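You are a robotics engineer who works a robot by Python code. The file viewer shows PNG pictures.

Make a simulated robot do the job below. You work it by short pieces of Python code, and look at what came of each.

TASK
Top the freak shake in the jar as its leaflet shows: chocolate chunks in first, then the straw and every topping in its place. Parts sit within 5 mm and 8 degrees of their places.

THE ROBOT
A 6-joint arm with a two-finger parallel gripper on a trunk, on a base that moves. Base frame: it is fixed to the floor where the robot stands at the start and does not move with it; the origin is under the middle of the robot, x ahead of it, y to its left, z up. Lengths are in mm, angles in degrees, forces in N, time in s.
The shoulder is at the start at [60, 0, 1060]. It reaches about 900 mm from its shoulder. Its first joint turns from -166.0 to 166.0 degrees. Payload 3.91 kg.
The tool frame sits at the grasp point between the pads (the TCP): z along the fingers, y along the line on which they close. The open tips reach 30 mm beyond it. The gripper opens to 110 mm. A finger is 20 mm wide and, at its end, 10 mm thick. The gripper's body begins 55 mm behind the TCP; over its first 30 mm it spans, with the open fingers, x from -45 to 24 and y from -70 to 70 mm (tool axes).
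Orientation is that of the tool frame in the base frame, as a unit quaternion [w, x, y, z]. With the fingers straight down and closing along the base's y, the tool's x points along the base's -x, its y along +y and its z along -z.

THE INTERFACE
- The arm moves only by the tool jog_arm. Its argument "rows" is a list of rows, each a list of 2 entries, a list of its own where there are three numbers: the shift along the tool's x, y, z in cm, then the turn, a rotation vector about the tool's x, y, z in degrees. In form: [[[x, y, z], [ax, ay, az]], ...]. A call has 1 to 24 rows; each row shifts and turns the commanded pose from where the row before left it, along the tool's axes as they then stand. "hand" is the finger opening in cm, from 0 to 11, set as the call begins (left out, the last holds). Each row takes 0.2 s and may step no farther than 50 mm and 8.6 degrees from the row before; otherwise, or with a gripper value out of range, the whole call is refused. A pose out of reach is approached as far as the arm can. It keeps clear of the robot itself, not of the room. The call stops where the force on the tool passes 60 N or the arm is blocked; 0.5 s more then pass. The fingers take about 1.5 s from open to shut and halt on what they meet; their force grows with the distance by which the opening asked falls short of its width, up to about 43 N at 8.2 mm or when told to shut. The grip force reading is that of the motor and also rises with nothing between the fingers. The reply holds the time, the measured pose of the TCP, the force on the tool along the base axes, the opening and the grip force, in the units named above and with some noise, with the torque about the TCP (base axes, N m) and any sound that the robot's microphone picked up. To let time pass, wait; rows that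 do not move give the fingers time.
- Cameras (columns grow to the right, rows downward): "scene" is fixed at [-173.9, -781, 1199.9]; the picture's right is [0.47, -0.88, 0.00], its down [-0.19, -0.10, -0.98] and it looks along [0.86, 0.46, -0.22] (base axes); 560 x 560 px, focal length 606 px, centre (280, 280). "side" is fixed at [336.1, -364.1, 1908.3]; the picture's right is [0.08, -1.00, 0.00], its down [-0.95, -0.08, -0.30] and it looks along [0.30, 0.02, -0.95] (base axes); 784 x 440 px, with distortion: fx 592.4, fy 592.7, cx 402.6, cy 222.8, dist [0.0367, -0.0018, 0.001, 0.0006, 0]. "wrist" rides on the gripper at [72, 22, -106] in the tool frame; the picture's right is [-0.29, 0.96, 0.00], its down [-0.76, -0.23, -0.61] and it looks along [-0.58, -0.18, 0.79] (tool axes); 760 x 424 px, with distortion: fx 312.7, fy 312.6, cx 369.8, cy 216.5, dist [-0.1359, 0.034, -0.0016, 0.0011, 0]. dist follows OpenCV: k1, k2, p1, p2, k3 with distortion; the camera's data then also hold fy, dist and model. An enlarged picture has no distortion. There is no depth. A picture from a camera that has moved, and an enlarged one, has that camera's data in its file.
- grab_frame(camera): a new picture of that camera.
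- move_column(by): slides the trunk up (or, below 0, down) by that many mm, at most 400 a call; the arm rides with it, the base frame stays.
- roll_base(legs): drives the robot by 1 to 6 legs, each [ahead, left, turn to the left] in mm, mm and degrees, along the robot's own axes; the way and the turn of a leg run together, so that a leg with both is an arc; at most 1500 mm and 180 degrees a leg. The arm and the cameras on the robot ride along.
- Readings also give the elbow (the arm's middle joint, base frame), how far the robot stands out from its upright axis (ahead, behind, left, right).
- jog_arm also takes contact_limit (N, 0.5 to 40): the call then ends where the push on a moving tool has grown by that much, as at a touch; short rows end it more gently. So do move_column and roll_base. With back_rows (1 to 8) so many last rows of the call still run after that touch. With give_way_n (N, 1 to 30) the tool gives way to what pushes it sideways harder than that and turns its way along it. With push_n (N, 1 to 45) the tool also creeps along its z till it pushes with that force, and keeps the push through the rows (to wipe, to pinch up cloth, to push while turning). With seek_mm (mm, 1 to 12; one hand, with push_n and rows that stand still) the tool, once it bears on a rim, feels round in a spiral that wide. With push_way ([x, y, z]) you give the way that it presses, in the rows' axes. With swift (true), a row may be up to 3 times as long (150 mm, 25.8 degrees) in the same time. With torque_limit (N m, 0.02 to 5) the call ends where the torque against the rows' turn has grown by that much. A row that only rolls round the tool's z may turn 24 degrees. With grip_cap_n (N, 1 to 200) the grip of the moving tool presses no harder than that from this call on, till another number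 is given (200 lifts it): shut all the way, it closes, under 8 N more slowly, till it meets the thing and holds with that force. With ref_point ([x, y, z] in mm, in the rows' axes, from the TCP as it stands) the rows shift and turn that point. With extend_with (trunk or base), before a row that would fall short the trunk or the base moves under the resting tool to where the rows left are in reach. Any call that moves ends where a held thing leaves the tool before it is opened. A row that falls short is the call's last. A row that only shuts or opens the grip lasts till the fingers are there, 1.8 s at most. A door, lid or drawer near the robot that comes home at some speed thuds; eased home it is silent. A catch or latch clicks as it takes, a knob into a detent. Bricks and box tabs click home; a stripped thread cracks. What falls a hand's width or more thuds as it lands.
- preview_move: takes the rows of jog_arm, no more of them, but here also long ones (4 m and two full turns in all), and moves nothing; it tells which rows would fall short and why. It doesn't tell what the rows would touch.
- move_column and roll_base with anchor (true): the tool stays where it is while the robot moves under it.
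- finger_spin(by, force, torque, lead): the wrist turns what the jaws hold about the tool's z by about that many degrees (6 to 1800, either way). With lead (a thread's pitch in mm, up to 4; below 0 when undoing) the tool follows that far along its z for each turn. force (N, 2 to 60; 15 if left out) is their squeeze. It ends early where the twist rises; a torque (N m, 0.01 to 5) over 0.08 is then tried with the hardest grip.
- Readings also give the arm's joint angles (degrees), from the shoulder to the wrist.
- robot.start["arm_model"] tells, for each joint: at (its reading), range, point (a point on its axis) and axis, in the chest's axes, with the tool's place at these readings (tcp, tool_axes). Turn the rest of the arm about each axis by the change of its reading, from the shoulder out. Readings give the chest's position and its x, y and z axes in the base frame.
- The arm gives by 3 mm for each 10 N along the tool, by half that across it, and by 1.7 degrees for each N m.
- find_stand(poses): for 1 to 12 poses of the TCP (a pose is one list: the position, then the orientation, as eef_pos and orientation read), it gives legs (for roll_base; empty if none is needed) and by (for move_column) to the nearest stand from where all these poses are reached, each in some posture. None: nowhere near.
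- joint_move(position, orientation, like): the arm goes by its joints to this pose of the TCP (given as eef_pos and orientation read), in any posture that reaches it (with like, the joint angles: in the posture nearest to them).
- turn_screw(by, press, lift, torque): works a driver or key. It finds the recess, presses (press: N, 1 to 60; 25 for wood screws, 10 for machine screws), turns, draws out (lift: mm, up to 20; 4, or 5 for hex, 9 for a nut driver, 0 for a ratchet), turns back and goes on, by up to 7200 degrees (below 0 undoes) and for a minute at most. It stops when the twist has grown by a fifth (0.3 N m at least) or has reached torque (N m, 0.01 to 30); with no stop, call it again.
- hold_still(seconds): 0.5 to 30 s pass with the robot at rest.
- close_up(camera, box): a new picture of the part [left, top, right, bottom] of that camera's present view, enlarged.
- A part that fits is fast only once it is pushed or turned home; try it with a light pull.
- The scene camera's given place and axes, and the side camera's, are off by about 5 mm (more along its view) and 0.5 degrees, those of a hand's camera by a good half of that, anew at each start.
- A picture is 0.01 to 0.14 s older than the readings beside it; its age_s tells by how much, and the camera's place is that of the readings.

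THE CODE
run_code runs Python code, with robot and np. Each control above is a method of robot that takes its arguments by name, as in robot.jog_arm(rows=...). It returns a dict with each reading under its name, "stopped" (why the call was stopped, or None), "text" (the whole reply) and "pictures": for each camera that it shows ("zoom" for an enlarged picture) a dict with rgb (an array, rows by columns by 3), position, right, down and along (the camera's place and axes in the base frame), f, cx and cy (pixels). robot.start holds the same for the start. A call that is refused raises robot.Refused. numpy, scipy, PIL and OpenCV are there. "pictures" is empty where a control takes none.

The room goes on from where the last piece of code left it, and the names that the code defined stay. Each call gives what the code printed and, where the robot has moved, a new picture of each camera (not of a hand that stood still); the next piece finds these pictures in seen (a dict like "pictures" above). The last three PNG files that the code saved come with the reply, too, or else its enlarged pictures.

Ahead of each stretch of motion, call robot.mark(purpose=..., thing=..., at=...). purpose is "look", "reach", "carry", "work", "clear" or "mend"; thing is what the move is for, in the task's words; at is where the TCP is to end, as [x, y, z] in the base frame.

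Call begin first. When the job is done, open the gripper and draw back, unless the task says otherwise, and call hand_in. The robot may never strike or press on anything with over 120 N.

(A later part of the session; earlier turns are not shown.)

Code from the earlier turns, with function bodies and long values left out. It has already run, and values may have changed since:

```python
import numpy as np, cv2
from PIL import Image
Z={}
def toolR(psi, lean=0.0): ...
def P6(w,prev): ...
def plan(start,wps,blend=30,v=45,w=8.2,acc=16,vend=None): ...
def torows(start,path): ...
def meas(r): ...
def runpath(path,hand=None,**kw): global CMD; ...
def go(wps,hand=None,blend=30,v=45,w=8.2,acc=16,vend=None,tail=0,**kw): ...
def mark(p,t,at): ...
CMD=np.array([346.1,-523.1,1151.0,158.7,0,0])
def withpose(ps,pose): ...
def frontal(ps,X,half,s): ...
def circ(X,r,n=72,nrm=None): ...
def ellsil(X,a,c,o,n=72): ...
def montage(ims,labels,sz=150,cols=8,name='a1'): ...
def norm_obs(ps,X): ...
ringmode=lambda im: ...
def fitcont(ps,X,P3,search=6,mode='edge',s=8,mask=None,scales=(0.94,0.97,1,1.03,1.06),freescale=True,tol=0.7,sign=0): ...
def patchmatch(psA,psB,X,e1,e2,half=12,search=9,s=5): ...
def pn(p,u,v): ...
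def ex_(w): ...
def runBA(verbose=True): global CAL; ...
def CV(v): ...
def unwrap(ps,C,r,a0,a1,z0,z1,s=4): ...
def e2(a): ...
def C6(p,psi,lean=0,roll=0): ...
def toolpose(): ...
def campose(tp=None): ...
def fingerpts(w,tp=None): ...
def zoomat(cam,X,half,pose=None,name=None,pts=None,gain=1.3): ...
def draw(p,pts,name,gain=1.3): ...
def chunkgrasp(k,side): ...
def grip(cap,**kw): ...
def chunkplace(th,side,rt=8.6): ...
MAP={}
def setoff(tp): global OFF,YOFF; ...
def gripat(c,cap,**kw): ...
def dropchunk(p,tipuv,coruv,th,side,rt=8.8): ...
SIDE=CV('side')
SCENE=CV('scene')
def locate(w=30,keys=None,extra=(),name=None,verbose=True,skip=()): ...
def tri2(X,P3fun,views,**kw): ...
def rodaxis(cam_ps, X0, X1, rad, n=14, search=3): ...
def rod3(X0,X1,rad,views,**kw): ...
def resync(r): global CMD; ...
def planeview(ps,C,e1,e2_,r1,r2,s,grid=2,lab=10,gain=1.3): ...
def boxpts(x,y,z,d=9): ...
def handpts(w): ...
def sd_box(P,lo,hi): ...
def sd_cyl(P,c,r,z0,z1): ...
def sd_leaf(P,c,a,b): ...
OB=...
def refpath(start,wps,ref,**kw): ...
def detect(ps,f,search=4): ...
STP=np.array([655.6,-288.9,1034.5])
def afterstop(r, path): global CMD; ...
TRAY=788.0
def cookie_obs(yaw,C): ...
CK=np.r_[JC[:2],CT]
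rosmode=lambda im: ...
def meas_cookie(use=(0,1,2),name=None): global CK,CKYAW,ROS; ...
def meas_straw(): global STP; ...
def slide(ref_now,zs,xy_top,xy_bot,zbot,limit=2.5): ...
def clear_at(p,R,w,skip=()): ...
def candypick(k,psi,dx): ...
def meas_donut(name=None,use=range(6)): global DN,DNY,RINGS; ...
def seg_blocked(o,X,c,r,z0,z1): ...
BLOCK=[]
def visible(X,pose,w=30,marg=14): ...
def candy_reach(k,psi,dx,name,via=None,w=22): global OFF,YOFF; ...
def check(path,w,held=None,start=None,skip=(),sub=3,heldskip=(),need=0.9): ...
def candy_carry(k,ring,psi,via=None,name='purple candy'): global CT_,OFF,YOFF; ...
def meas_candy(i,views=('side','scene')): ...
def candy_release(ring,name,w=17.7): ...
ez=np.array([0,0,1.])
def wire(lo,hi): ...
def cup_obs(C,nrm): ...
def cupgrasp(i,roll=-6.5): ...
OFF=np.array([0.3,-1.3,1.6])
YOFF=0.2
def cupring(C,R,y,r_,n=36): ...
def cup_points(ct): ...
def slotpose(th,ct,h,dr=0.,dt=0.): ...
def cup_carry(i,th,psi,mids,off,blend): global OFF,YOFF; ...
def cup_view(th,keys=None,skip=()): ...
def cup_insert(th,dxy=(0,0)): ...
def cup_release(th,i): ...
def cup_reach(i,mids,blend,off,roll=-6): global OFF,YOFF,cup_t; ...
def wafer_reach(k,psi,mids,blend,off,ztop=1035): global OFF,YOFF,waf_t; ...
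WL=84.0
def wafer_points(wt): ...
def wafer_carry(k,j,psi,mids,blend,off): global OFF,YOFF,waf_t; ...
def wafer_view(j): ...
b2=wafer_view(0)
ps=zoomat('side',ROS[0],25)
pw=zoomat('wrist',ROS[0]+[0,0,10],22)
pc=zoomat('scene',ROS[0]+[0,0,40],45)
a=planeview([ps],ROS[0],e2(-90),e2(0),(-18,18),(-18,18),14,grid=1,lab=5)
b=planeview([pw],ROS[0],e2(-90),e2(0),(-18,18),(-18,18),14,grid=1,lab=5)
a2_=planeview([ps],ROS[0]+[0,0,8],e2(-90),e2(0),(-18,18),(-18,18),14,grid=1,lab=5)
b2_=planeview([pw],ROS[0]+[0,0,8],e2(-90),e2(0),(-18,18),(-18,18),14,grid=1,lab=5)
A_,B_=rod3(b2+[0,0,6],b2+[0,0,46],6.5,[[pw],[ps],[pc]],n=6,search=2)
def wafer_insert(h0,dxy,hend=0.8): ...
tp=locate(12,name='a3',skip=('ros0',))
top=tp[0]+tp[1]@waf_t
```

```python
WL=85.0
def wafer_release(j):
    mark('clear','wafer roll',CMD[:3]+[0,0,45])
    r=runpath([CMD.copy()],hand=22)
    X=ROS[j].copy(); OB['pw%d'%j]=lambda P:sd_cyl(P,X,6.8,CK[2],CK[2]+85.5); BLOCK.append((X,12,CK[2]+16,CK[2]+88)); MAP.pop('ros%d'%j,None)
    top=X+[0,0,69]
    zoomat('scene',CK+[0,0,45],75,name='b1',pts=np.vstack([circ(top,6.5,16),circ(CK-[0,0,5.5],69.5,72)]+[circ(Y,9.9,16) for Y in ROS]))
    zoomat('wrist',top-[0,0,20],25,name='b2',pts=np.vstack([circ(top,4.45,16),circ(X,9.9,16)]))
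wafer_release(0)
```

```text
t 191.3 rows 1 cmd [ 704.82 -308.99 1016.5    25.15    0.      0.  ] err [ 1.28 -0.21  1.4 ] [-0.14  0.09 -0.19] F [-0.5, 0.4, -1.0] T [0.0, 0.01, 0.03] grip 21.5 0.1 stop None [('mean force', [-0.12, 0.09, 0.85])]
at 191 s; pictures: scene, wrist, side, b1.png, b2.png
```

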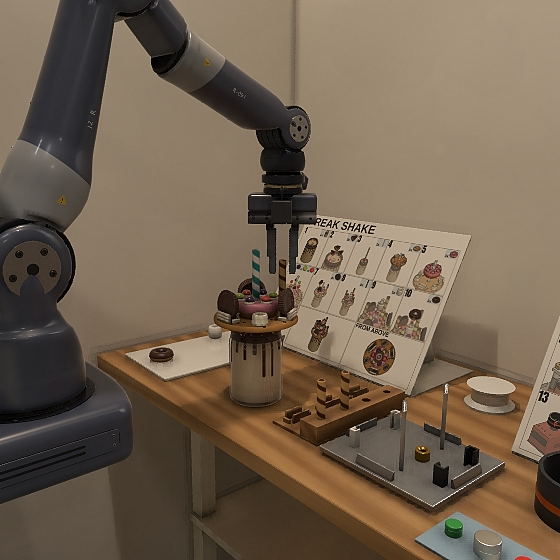

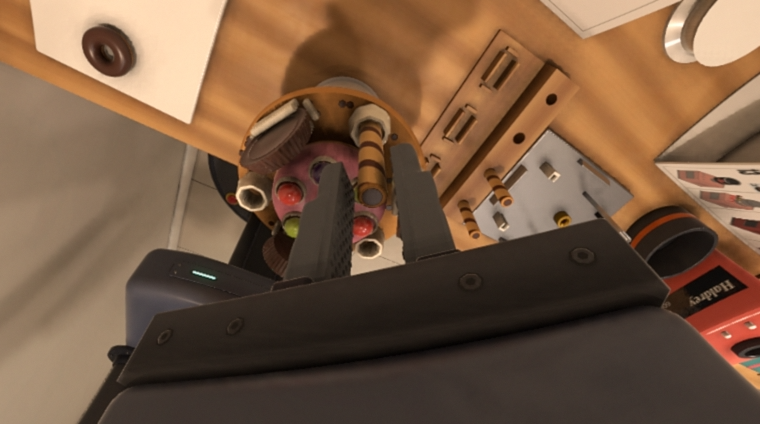

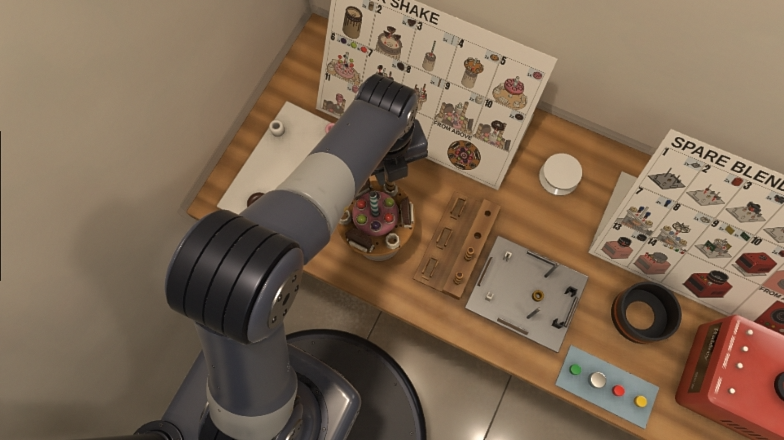

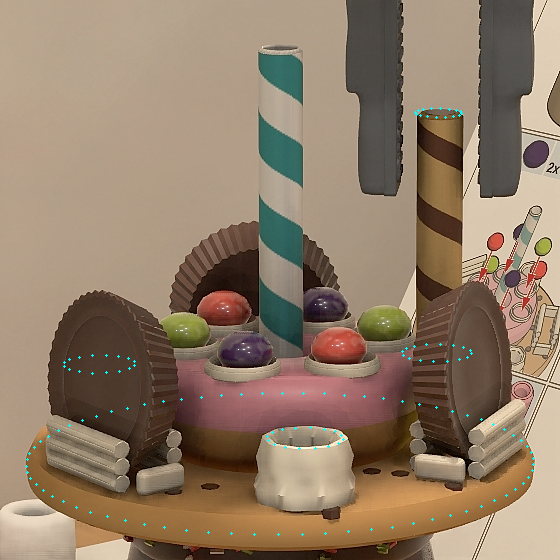

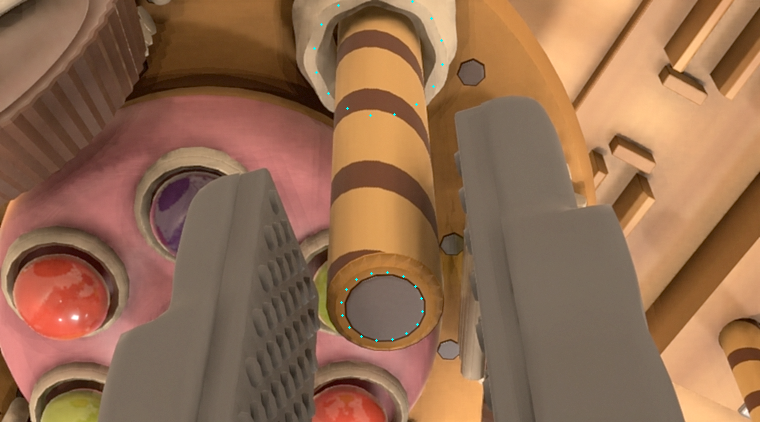

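```python
r=wafer_reach('w2',28,[],[10,70],[0.5,-1.5,1.3],ztop=1062)
assert abs(waf_t[1])<1.5 and abs(waf_t[0])<3 and np.linalg.norm(r['force'])<3
r=wafer_carry('w2',2,122,[],[90,20],[0.4,-1.4,1.4])
b2=wafer_view(2)
```

```text
rows 13 joint margin 38 {('hand', 'w1'): (18.6, 12), ('hand', 'w2'): (4.7, 10), ('hand', 'pw0'): (3.8, 1)}
t 194.4 rows 13 cmd [ 622.45 -459.9   874.52   28.15    0.      0.  ] err [ 0.45 -1.9   3.48] [ 0.11  0.03 -0.13] F [0.9, 1.0, 0.1] T [0.01, -0.04, -0.01] grip 21.5 0.0 stop None []
locate n 1 d [-0.81  0.78  0.39  0.    0.    0.  ] sd [0.88 0.31 1.31 0.2  0.2  0.3 ] res {'w2': 0.03}
OFF [-0.31 -0.72  1.69] -0.15
wafer top in tool [0.35 1.1  7.39] [ 0.02 -0.02  0.  ]
rows 19 joint margin 44 {('held', 'cookie'): (8.0, 18), ('held', 'donut'): (8.6, 18)}
t 195.3 rows 1 cmd [ 622.45 -459.9   874.52   28.15    0.      0.  ] err [ 0.25 -2.2   3.78] [ 0.11  0.03 -0.13] F [0.5, 0.2, -0.1] T [-0.05, -0.03, 0.0] grip 11.8 10.8 stop None [('mean force', [0.0, -0.23, -0.03])]
t 199.6 rows 19 cmd [ 610.74 -320.67 1039.58  122.15    0.      0.  ] err [ 1.66 -0.93  2.62] [ 0.27  0.25 -0.3 ] F [0.2, 0.1, -1.3] T [-0.01, 0.0, 0.01] grip 11.7 10.7 stop None []
locate n 7 d [-0.49  0.36 -0.06  0.22  0.01 -0.14] sd [0.62 0.92 0.77 0.11 0.15 0.11] res {'P5': 0.13, 'P9': 0.08, 'P10': 0.02, 'P11': 0.01, 'P12': 0.03, 'P13': 0.03, 'P17': 0.03}
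OFF [-0.09 -1.04  1.34] -0.29
 rod [ 0.96  0.27 -0.  ] -0.15 -0.09 0.12
 rod [-0.5   0.86  0.  ] -0.49 -0.81 0.02
pred bottom-rosette [-0.5   0.72  6.94] seen [-0.52  0.22  6.94] tilt [ 0.18 -0.38]
at 200 s; pictures: scene, wrist, side, a3.png, a1.png, a2.png
```

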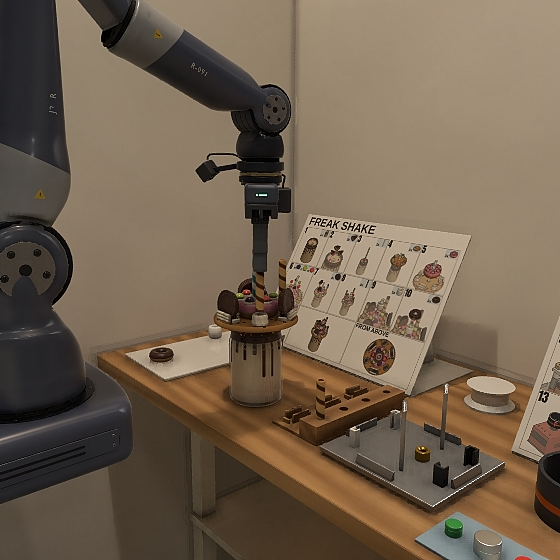

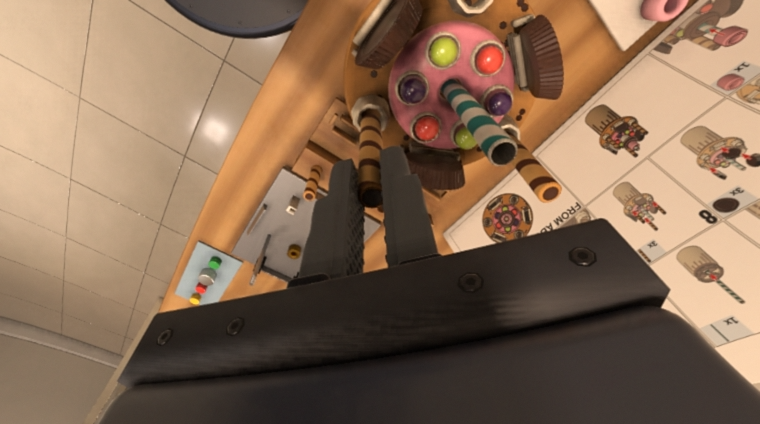

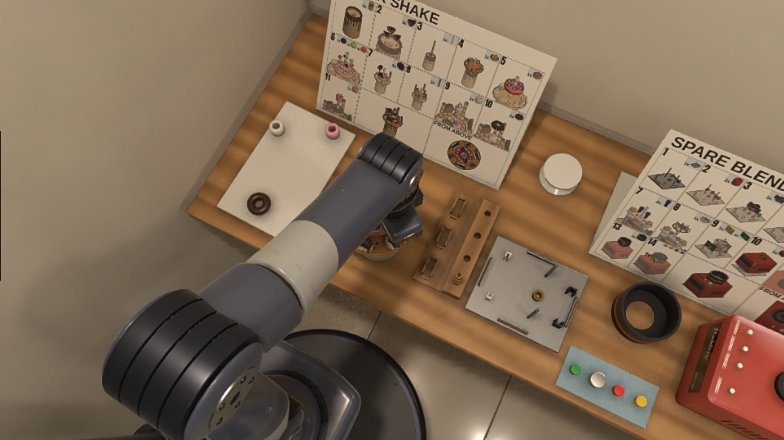

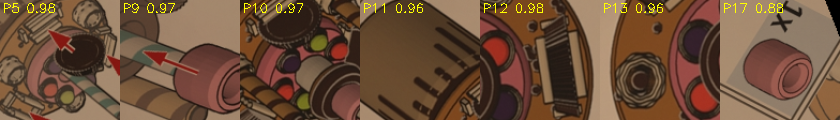

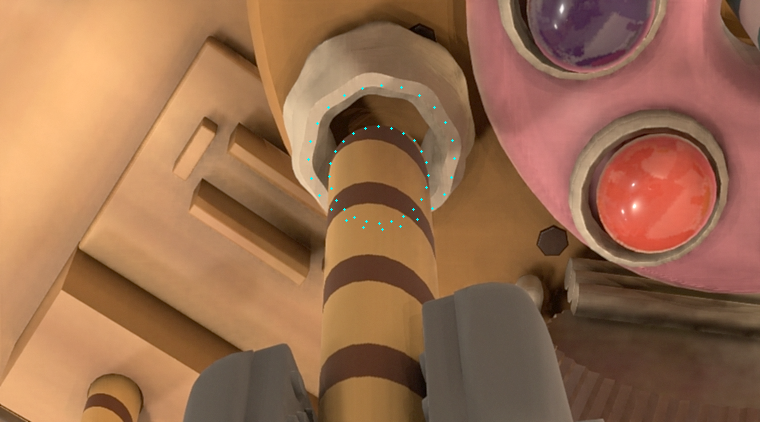

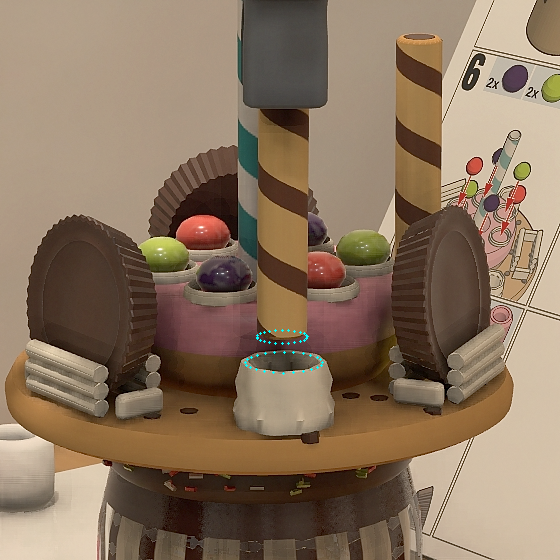

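```python
r=wafer_insert(22.9,(0.35,0.0),hend=0.5)
tp=locate(12,name='a3',skip=('ros2',)); setoff(tp)
top=tp[0]+tp[1]@waf_t; print('top h',top[2]-CK[2])
assert top[2]-CK[2]<87.5
wafer_release(2)
```

```text
t 201.9 rows 9 cmd [ 611.09 -320.67 1017.18  122.15    0.      0.  ] err [ 0.41 -1.13  1.62] [ 0.27  0.25 -0.3 ] F [-1.3, -0.5, 0.7] T [0.02, 0.0, -0.05] grip 11.7 10.2 stop None []
locate n 2 d [-0.18  0.14 -0.18  0.02  0.02  0.01] sd [1.23 1.1  1.22 0.18 0.16 0.22] res {'P10': 0.06, 'P11': 0.06}
OFF [-0.26 -0.9   1.16] -0.28
top h 85.35904927209367
t 202.4 rows 1 cmd [ 611.09 -320.67 1017.18  122.15    0.      0.  ] err [ 0.11 -1.13  1.32] [-0.2   0.11 -0.2 ] F [0.7, -0.7, 0.0] T [-0.01, -0.02, -0.02] grip 21.7 0.0 stop None [('mean force', [0.08, 0.35, -0.08])]
at 202 s; pictures: scene, wrist, side, a3.png, b1.png, b2.png
```

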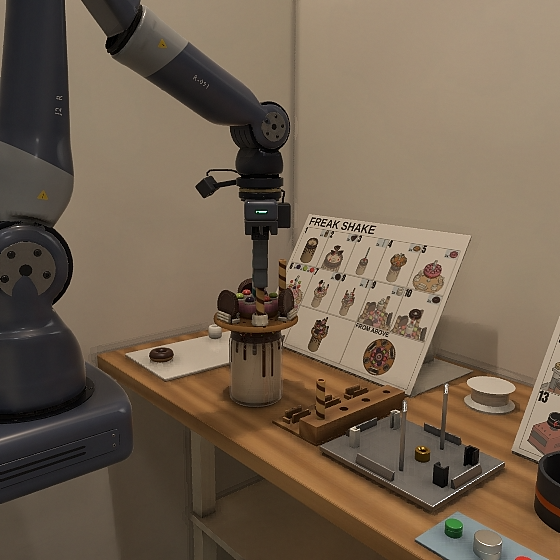

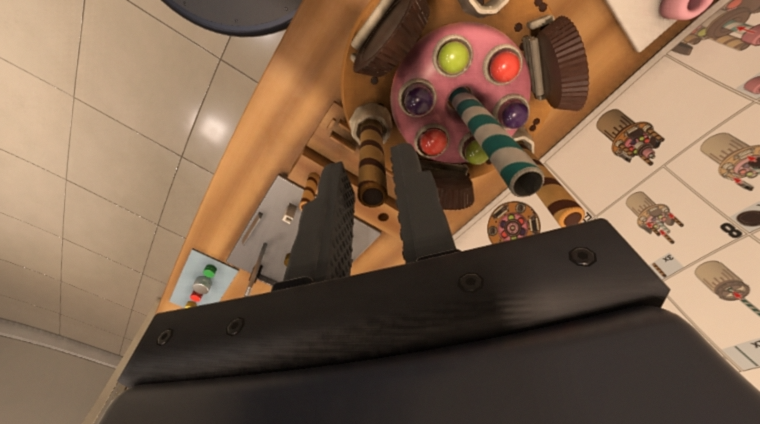

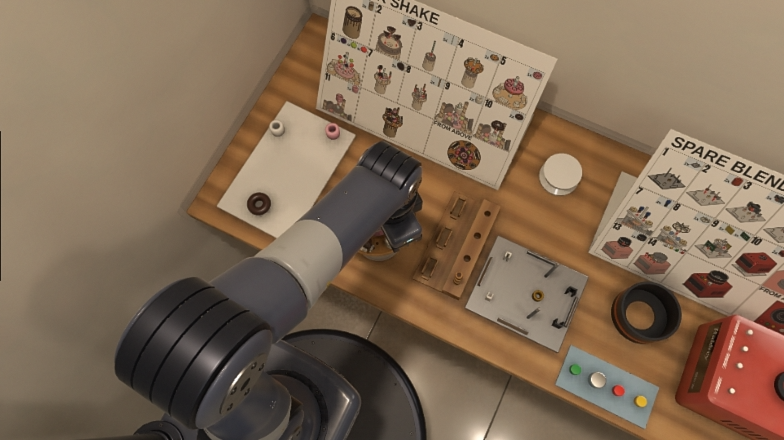

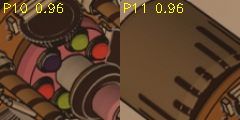

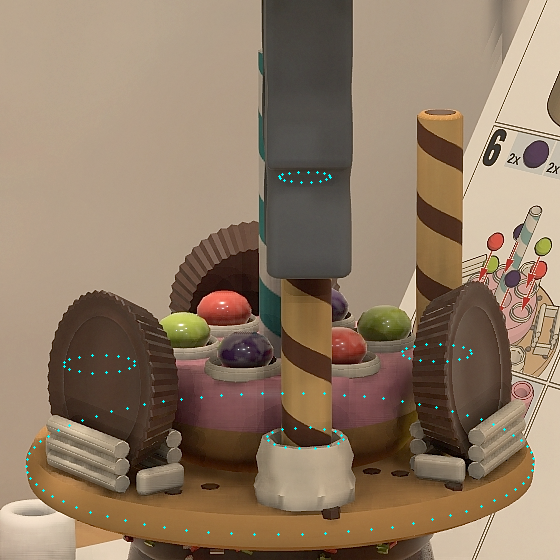

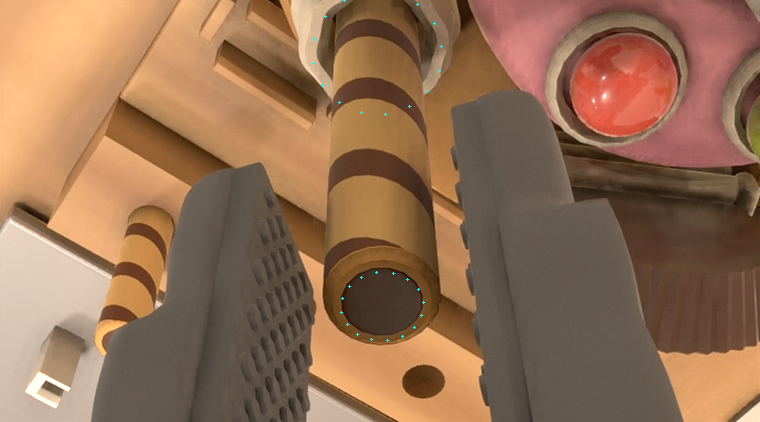

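```python
r=wafer_reach('w1',138,[],[10,70],[0.2,-1.2,1.3],ztop=1062)
assert abs(waf_t[1])<1.5 and abs(waf_t[0])<3 and np.linalg.norm(r['force'])<3
r=wafer_carry('w1',1,140,[(575,-275,1082,140)],[90,50,20],[0.3,-1.5,1.4])
b2=wafer_view(1)
```

```text
rows 12 joint margin 48 {('hand', 'w1'): (4.7, 9), ('hand', 'pw2'): (4.0, 1)}
t 205.3 rows 12 cmd [ 576.04 -442.59  874.52  138.15    0.      0.  ] err [ 0.26 -1.31  2.68] [-0.04 -0.11 -0.09] F [-0.7, 0.1, 0.1] T [-0.03, 0.02, 0.0] grip 21.7 0.1 stop None []
locate n 1 d [-0.06 -0.89  0.45 -0.    0.    0.  ] sd [0.52 0.77 1.31 0.2  0.2  0.3 ] res {'w1': 0.03}
OFF [ 0.14 -2.09  1.75] -0.15
wafer top in tool [0.56 0.71 7.45] [-0.    0.02  0.  ]
rows 15 joint margin 44 {('held', 'cookie'): (8.0, 14), ('held', 'donut'): (9.1, 14), ('held', 'pc0'): (15.3, 9)}
t 206.4 rows 1 cmd [ 576.04 -442.59  874.52  138.15    0.      0.  ] err [-0.84 -2.51  1.98] [ 0.    0.   -0.09] F [0.2, -0.1, -0.8] T [-0.01, -0.02, 0.0] grip 11.8 8.9 stop None [('mean force', [-0.07, 0.14, -0.12])]
t 209.8 rows 15 cmd [ 648.13 -232.87 1039.64  140.15    0.      0.  ] err [ 0.77 -1.03  1.06] [ 0.22 -0.08 -0.28] F [0.1, 0.7, 0.3] T [-0.03, -0.01, -0.02] grip 11.8 9.8 stop None []
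locate n 4 d [ 0.27  0.21  0.17  0.2  -0.15 -0.08] sd [0.82 0.72 0.62 0.13 0.14 0.07] res {'P9': 0.04, 'P11': 0.08, 'P16': 0.08, 'bush': 0.03}
OFF [ 0.57 -1.29  1.57] -0.23
 rod [ 0.83  0.57 -0.  ] 0.04 -0.25 0.04
 rod [-0.55  0.83  0.  ] -0.35 -0.34 0.01
pred bottom-rosette [0.52 0.54 7.17] seen [0.79 0.3  7.17] tilt [-0.32 -0.2 ]
at 210 s; pictures: scene, wrist, side, a3.png, a1.png, a2.png
```

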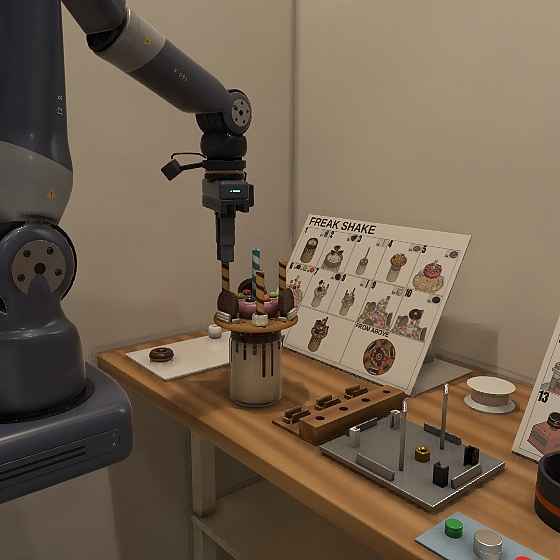

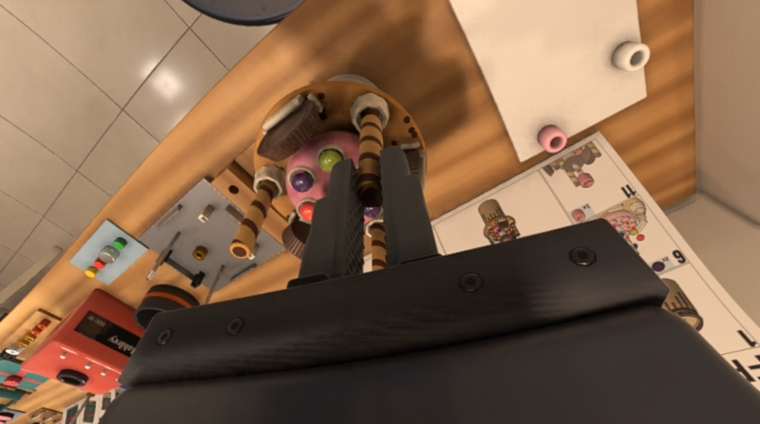

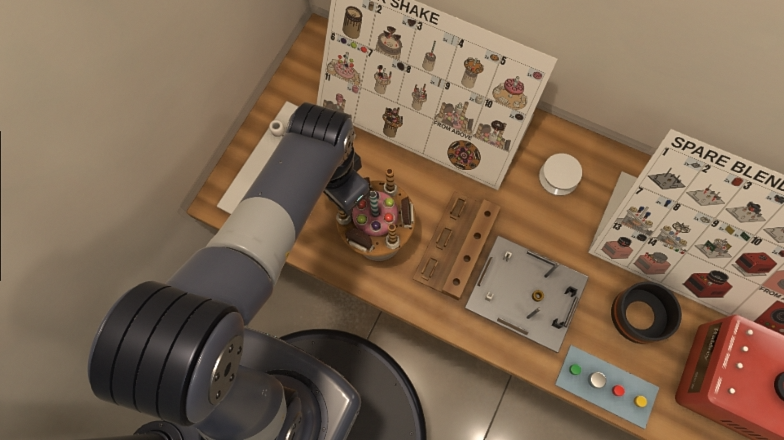

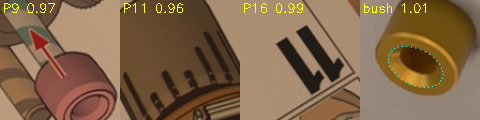

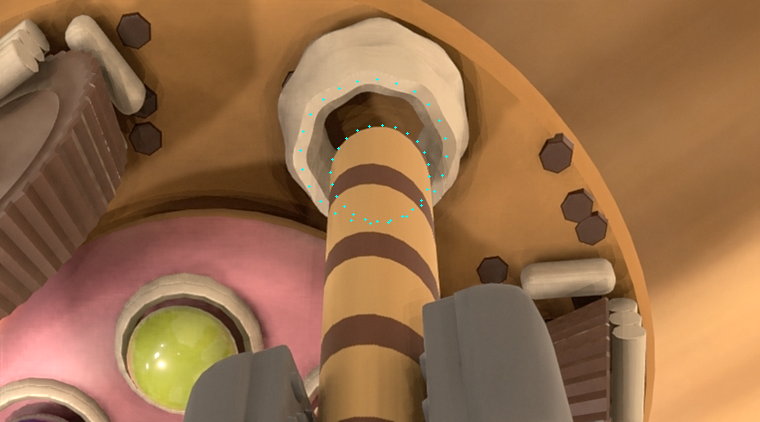

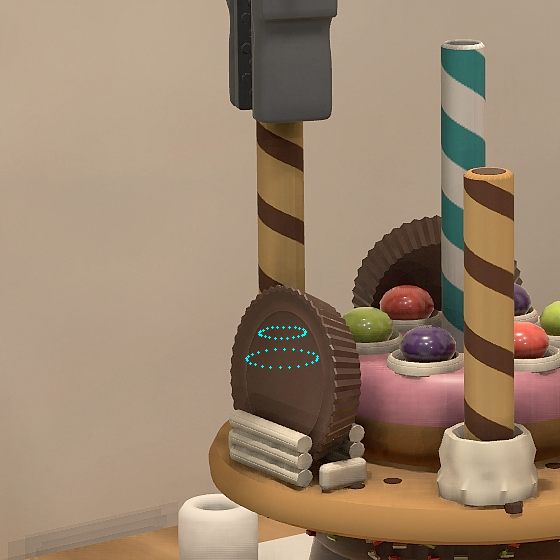

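```python
r=wafer_insert(23.2,(-0.6,-0.45),hend=0.5)
tp=locate(12,skip=('ros1',)); setoff(tp)
top=tp[0]+tp[1]@waf_t; print('top h',top[2]-CK[2])
assert top[2]-CK[2]<87.5
wafer_release(1)
WM=np.array([868.7,-60.1,TRAY]); PM=np.array([866.5,-174.5,TRAY])
ims=[]
for C,zs_ in ((WM,[Z['wm2'],Z['w_marsh'][0]]),(PM,[Z['pm2'],Z['w_marsh'][1]])):
    ims.append(np.hstack([planeview(ps_,C+[0,0,24],e2(-90),e2(0),(-19,19),(-19,19),9,grid=1,lab=5) for ps_ in (SIDE,[zs_[0]],[zs_[1]])]+[planeview(SCENE,C,e2(-55),ez,(-19,19),(-7,31),9,grid=1,lab=5)]))
Image.fromarray(np.vstack(ims)).save('a1.png')
```

```text
t 211.9 rows 9 cmd [ 647.53 -233.32 1016.94  140.15    0.      0.  ] err [-1.23 -1.38  2.46] [ 0.22 -0.08 -0.28] F [0.2, -0.1, -0.1] T [0.0, 0.02, -0.04] grip 11.8 9.7 stop None []
locate n 3 d [-0.33  0.94  1.92 -0.03  0.07  0.04] sd [0.88 0.69 0.65 0.14 0.14 0.08] res {'P9': 0.19, 'P11': 0.23, 'bush': 0.07}
OFF [ 0.24 -0.35  3.49] -0.19
top h 87.39065434327813
t 212.6 rows 1 cmd [ 647.53 -233.32 1016.94  140.15    0.      0.  ] err [-0.93 -1.08  2.76] [ 0.22 -0.08 -0.28] F [-0.7, -0.5, 0.0] T [-0.01, -0.04, -0.01] grip 21.8 0.2 stop None [('mean force', [-0.26, -0.28, -0.1])]
at 213 s; pictures: scene, wrist, side, b1.png, b2.png, a1.png
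```

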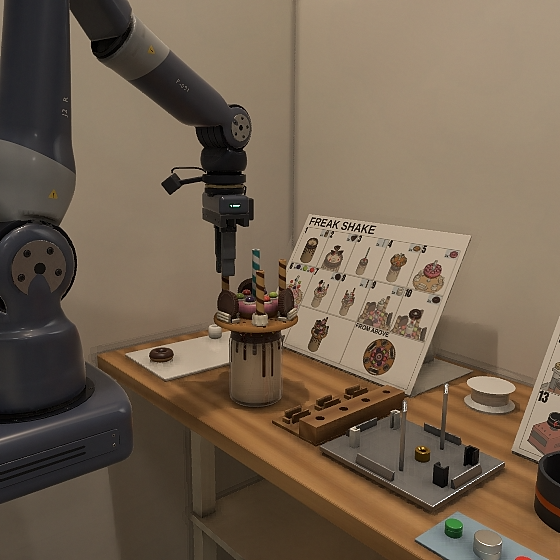

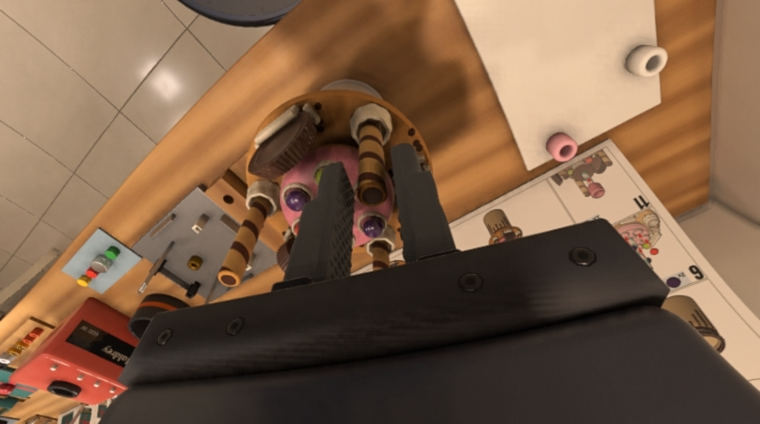

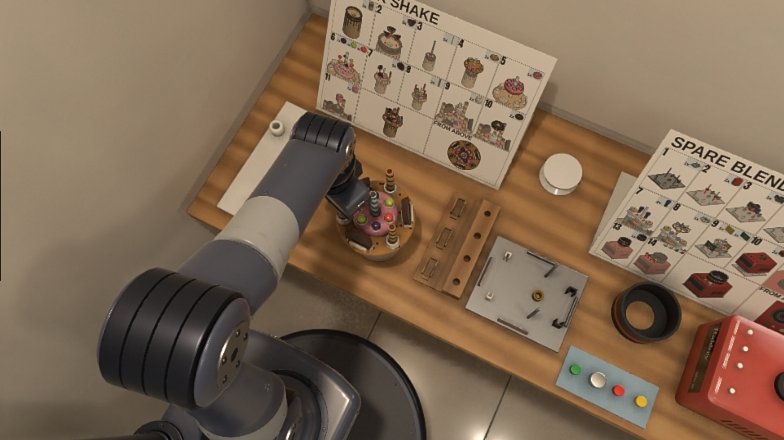

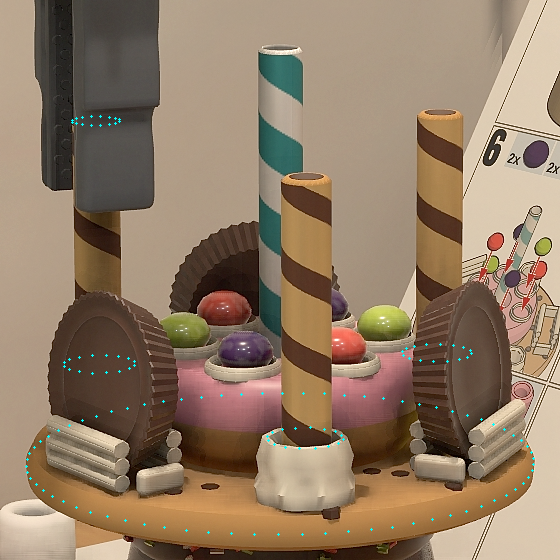

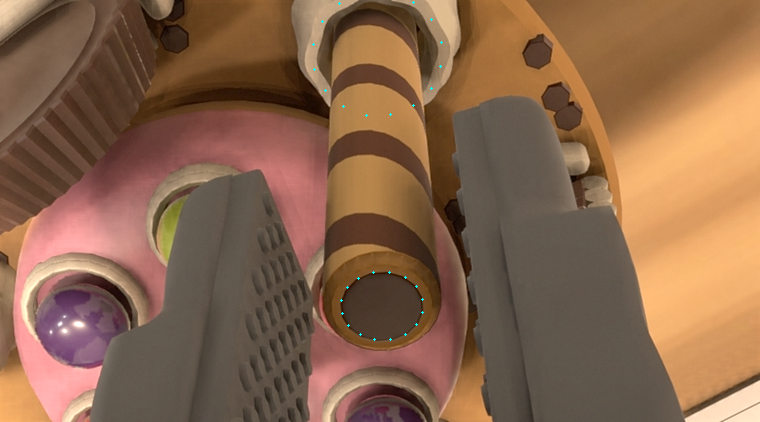

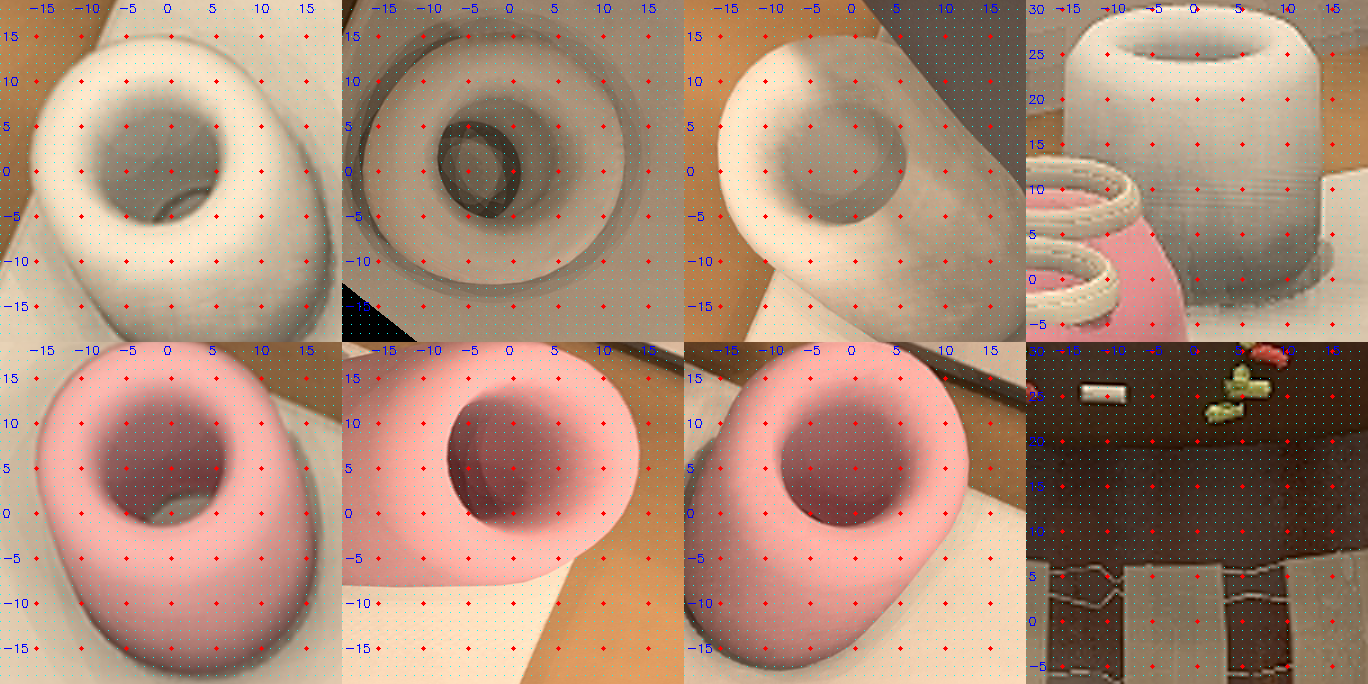

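```python
WM=np.array([869.6,-58.7,TRAY]); PM=np.array([872.0,-173.9,TRAY])
OB['wm']=lambda P:sd_cyl(P,WM,14,788,815); OB['pm']=lambda P:sd_cyl(P,PM,14,788,815)
def ring_reach(C,ztip,psi,w,name,off,ztop,mids=(),blend=(10,80,25),w0=22,first=2):
    global OFF,YOFF
    g=np.r_[C[:2],TRAY+ztip+30]; p0=CMD.copy(); OFF=np.array(off); YOFF=0.15 if p0[3]>psi else -0.15
    d=g-p0[:3]; d[2]=0; d/=np.linalg.norm(d)
    wps=[[p0[0],p0[1],ztop]]+[C6(m[:3],m[3]) for m in mids]+[C6([g[0]-15*d[0],g[1]-15*d[1],ztop-25],psi),C6(g+[0,0,55],psi),C6(g,psi)]
    path=plan(CMD,wps,blend=list(blend),vend=8); check(path,w,need=2)
    mark('reach',name,g)
    r=runpath(path,hand=w)
    tp=locate(w,name='a3'); setoff(tp); print('part in tool',tp[1].T@(C-tp[0]))
    return r,g
r,g=ring_reach(WM,14.5,159,38,'white marshmallow',[1.0,-2.2,1.6],1062)
pw=zoomat('wrist',WM+[0,0,20],25,name='a1',pts=np.vstack([circ(WM+[0,0,23.5],14,32),circ(WM+[0,0,3],14,32),fingerpts(38)]))
zoomat('scene',WM+[0,0,20],25,name='a2',pts=np.vstack([circ(WM+[0,0,23.5],14,32),fingerpts(38)]));
```

```text
rows 15 joint margin 41 {('hand', 'tray'): (14.5, 14), ('hand', 'wm'): (5.0, 13), ('hand', 'pw1'): (11.4, 0)}
t 216.1 rows 15 cmd [868.6  -56.5  830.9  159.15   0.     0.  ] err [0.1 0.1 0.6] [ 0.02  0.11 -0.35] F [0.1, -0.2, 0.7] T [-0.01, 0.0, 0.02] grip 37.9 0.0 stop None []
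locate n 2 d [-0.38  0.09 -0.28  0.05 -0.02 -0.11] sd [1.21 1.45 1.01 0.15 0.19 0.18] res {'P12': 0.04, 'P13': 0.06}
OFF [ 0.62 -2.11  1.32] -0.26
part in tool [-0.39  0.01 44.22]
at 216 s; pictures: scene, wrist, side, a3.png, a1.png, a2.png
```

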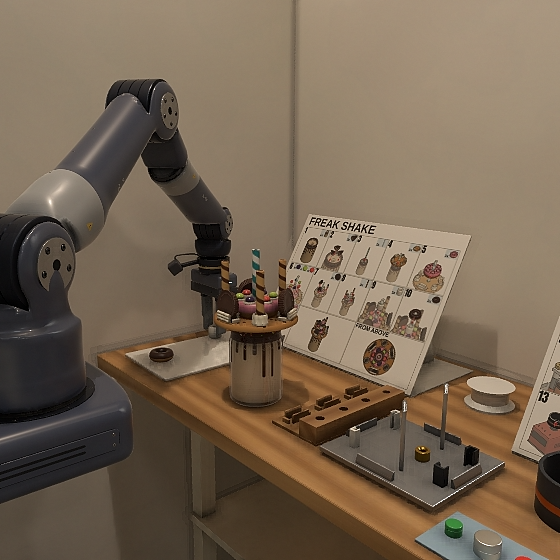

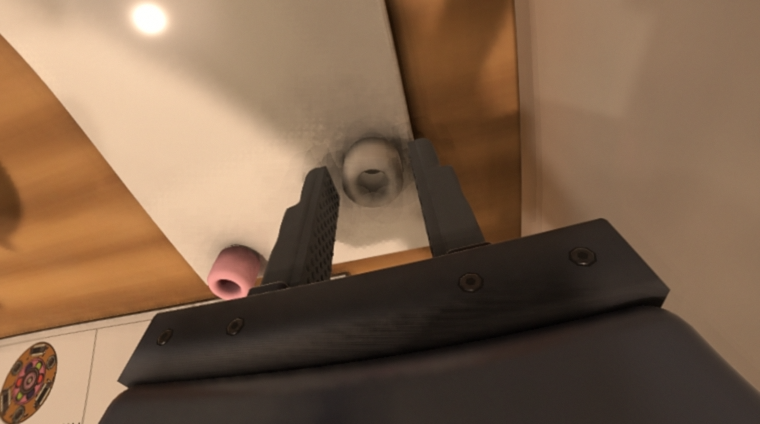

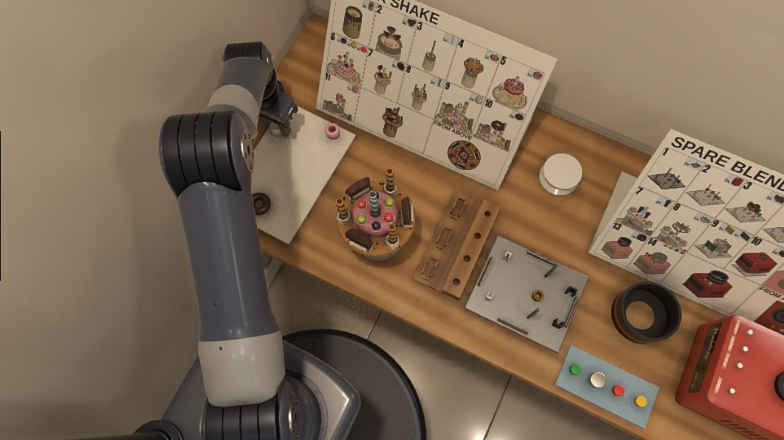

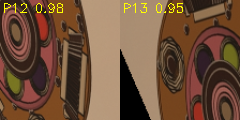

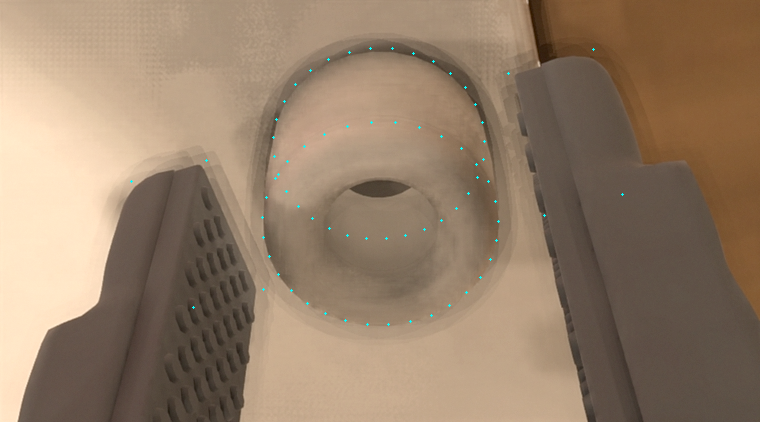

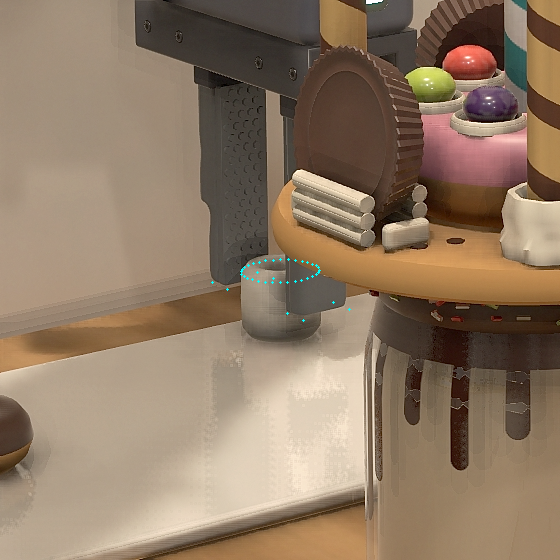

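```python
import inspect
vis=meas_straw()
from PIL import Image
Image.fromarray(vis).save('straw.png')
tp=toolpose()
zoomat('wrist',[869.6,-58.7,805],45,name='w.png')
zoomat('scene',[655,-288.5,980],90,name='s.png')
print(STP)
```

```text
straw top [  0.5   -0.29 119.78] scene lateral -0.1 0.33 0.998
[ 655.41 -288.77 1034.5 ]
at 216 s; pictures: straw.png, w.png.png, s.png.png
```

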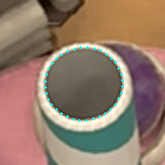

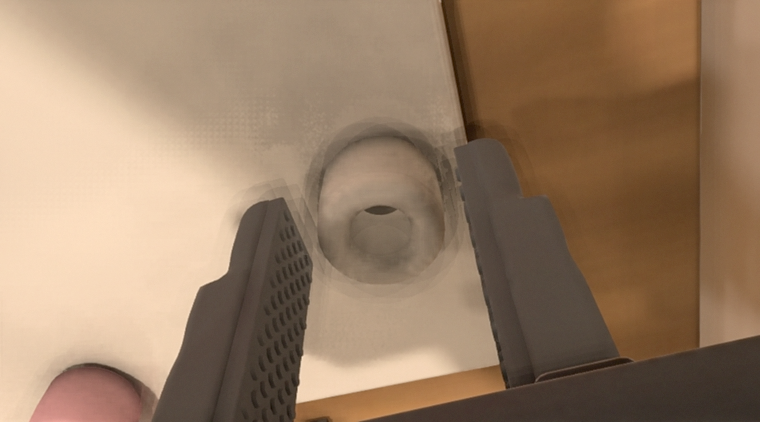

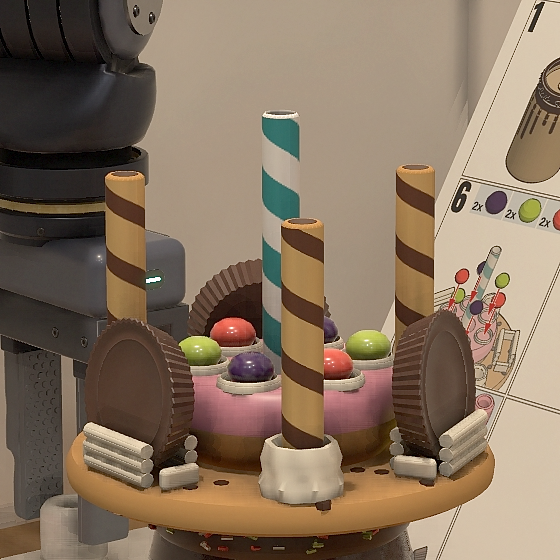

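```python
mark('reach','white marshmallow',CMD[:3]+OFF)
r=grip(12)
print(r['text'])
zoomat('wrist',[869.6,-58.7,805],45,name='w')
```

```text
t 217.0 rows 1 cmd [868.6  -56.5  830.9  159.15   0.     0.  ] err [2.2 2.  2.3] [-0.05  0.36 -0.13] F [-0.1, 0.1, 0.4] T [0.01, -0.04, 0.01] grip 28.0 9.7 stop None [('mean force', [-0.04, -0.24, -0.1])]
clock: 217.0
eef_pos: [870.8, -54.5, 833.2]
orientation: [-0.003, 0.182, 0.983, -0.001]
force: [-0.1, 0.1, 0.4]
mean force: [-0.04, -0.24, -0.1]
wrist_torque: [0.01, -0.04, 0.01]
grip_width: 28.0
grasp_force: 9.7
joint angles: [-31.5, 63.4, 0.0, 60.3, 0.0, 56.6, 31.3]
elbow: [613.2, -104.5, 1250.6]
joints allow a turn about the tool's z of: [140.0, -200.0]
trunk travel left (down, up): [-500.0, 90.0]
robot x, y, heading: [250.0, -138.3, -21.1]
stands out: [608.0, 296.0, 358.0, 296.0]
chest position: [250.6, -137.3, 1059.9]
chest axes: [[0.9321, -0.3623, -0.001], [0.3623, 0.9321, -0.0012], [0.0014, 0.0008, 1.0]]
at 217 s; pictures: scene, wrist, side, w.png
```

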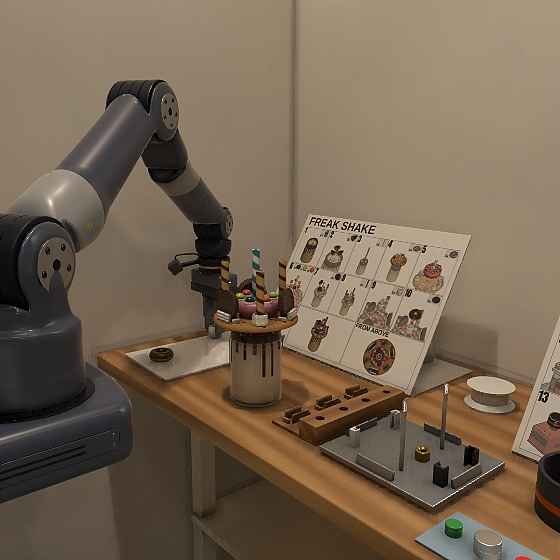

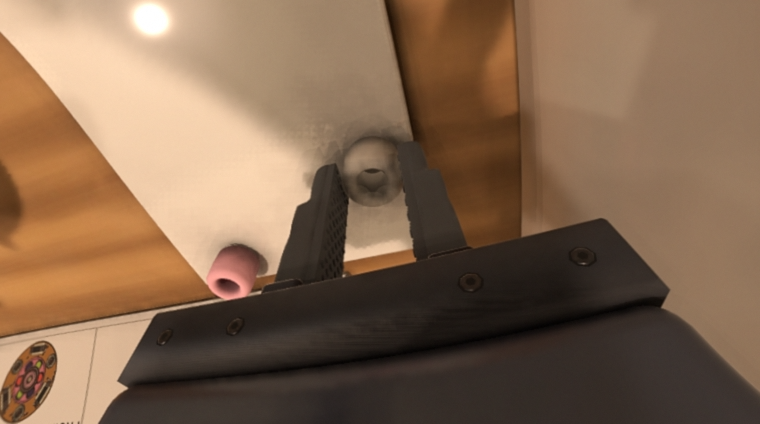

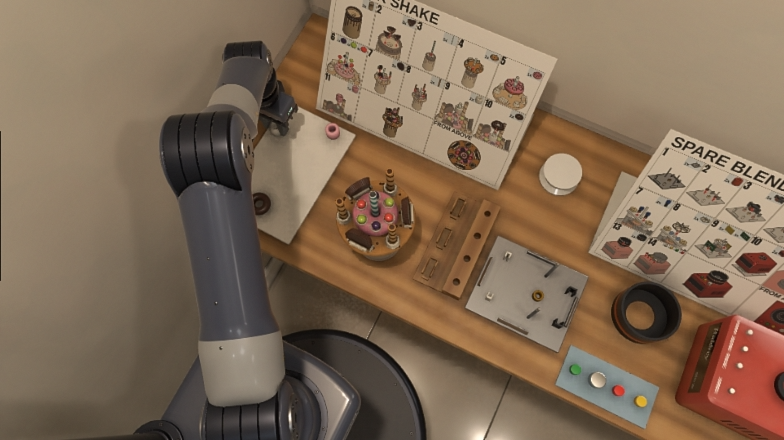

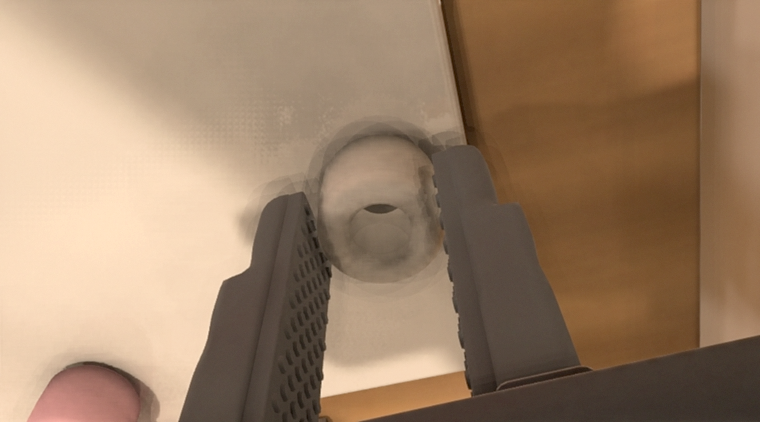

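```python
robot.close_up(camera='side',box=[400,60,560,150])['pictures']['zoom']
a=robot.close_up(camera='scene',box=[345,275,445,375])['pictures']['zoom']['rgb']
b=robot.close_up(camera='scene',box=[275,280,375,380])['pictures']['zoom']['rgb']
Image.fromarray(np.hstack([b,a])).save('leaf.png')
tp=toolpose()
top=tp[0]+tp[1]@np.array([-0.4,0,44.2-27])
ps=zoomat('wrist',top,30)
ims=[]
for rad in (7.5,):
    Xo,sc,res,vis=fitcont([ps],top,circ(top,rad),search=2.5,scales=(0.95,1,1.05,1.1,1.15)); ims.append(vis)
    o=campose()[0]; X=o+(Xo-o)*(top[2]-o[2])/(Xo[2]-o[2]); print('top hole in tool',tp[1].T@(X-tp[0]),sc,res)
bot=tp[0]+tp[1]@np.array([-0.4,0,44.2])
draw(ps,np.vstack([circ(top,7.5,24),circ(bot,7.5,24),circ(bot+[0,0,4],14,36),circ(top-[0,0,4],14,36)]),'w')
Image.fromarray(vis).save('fit.png')
```

```text
top hole in tool [ 1.57 -0.06 17.2 ] 0.9784913099222108 0.16177459980453587
at 217 s; pictures: leaf.png, w.png, fit.png
```

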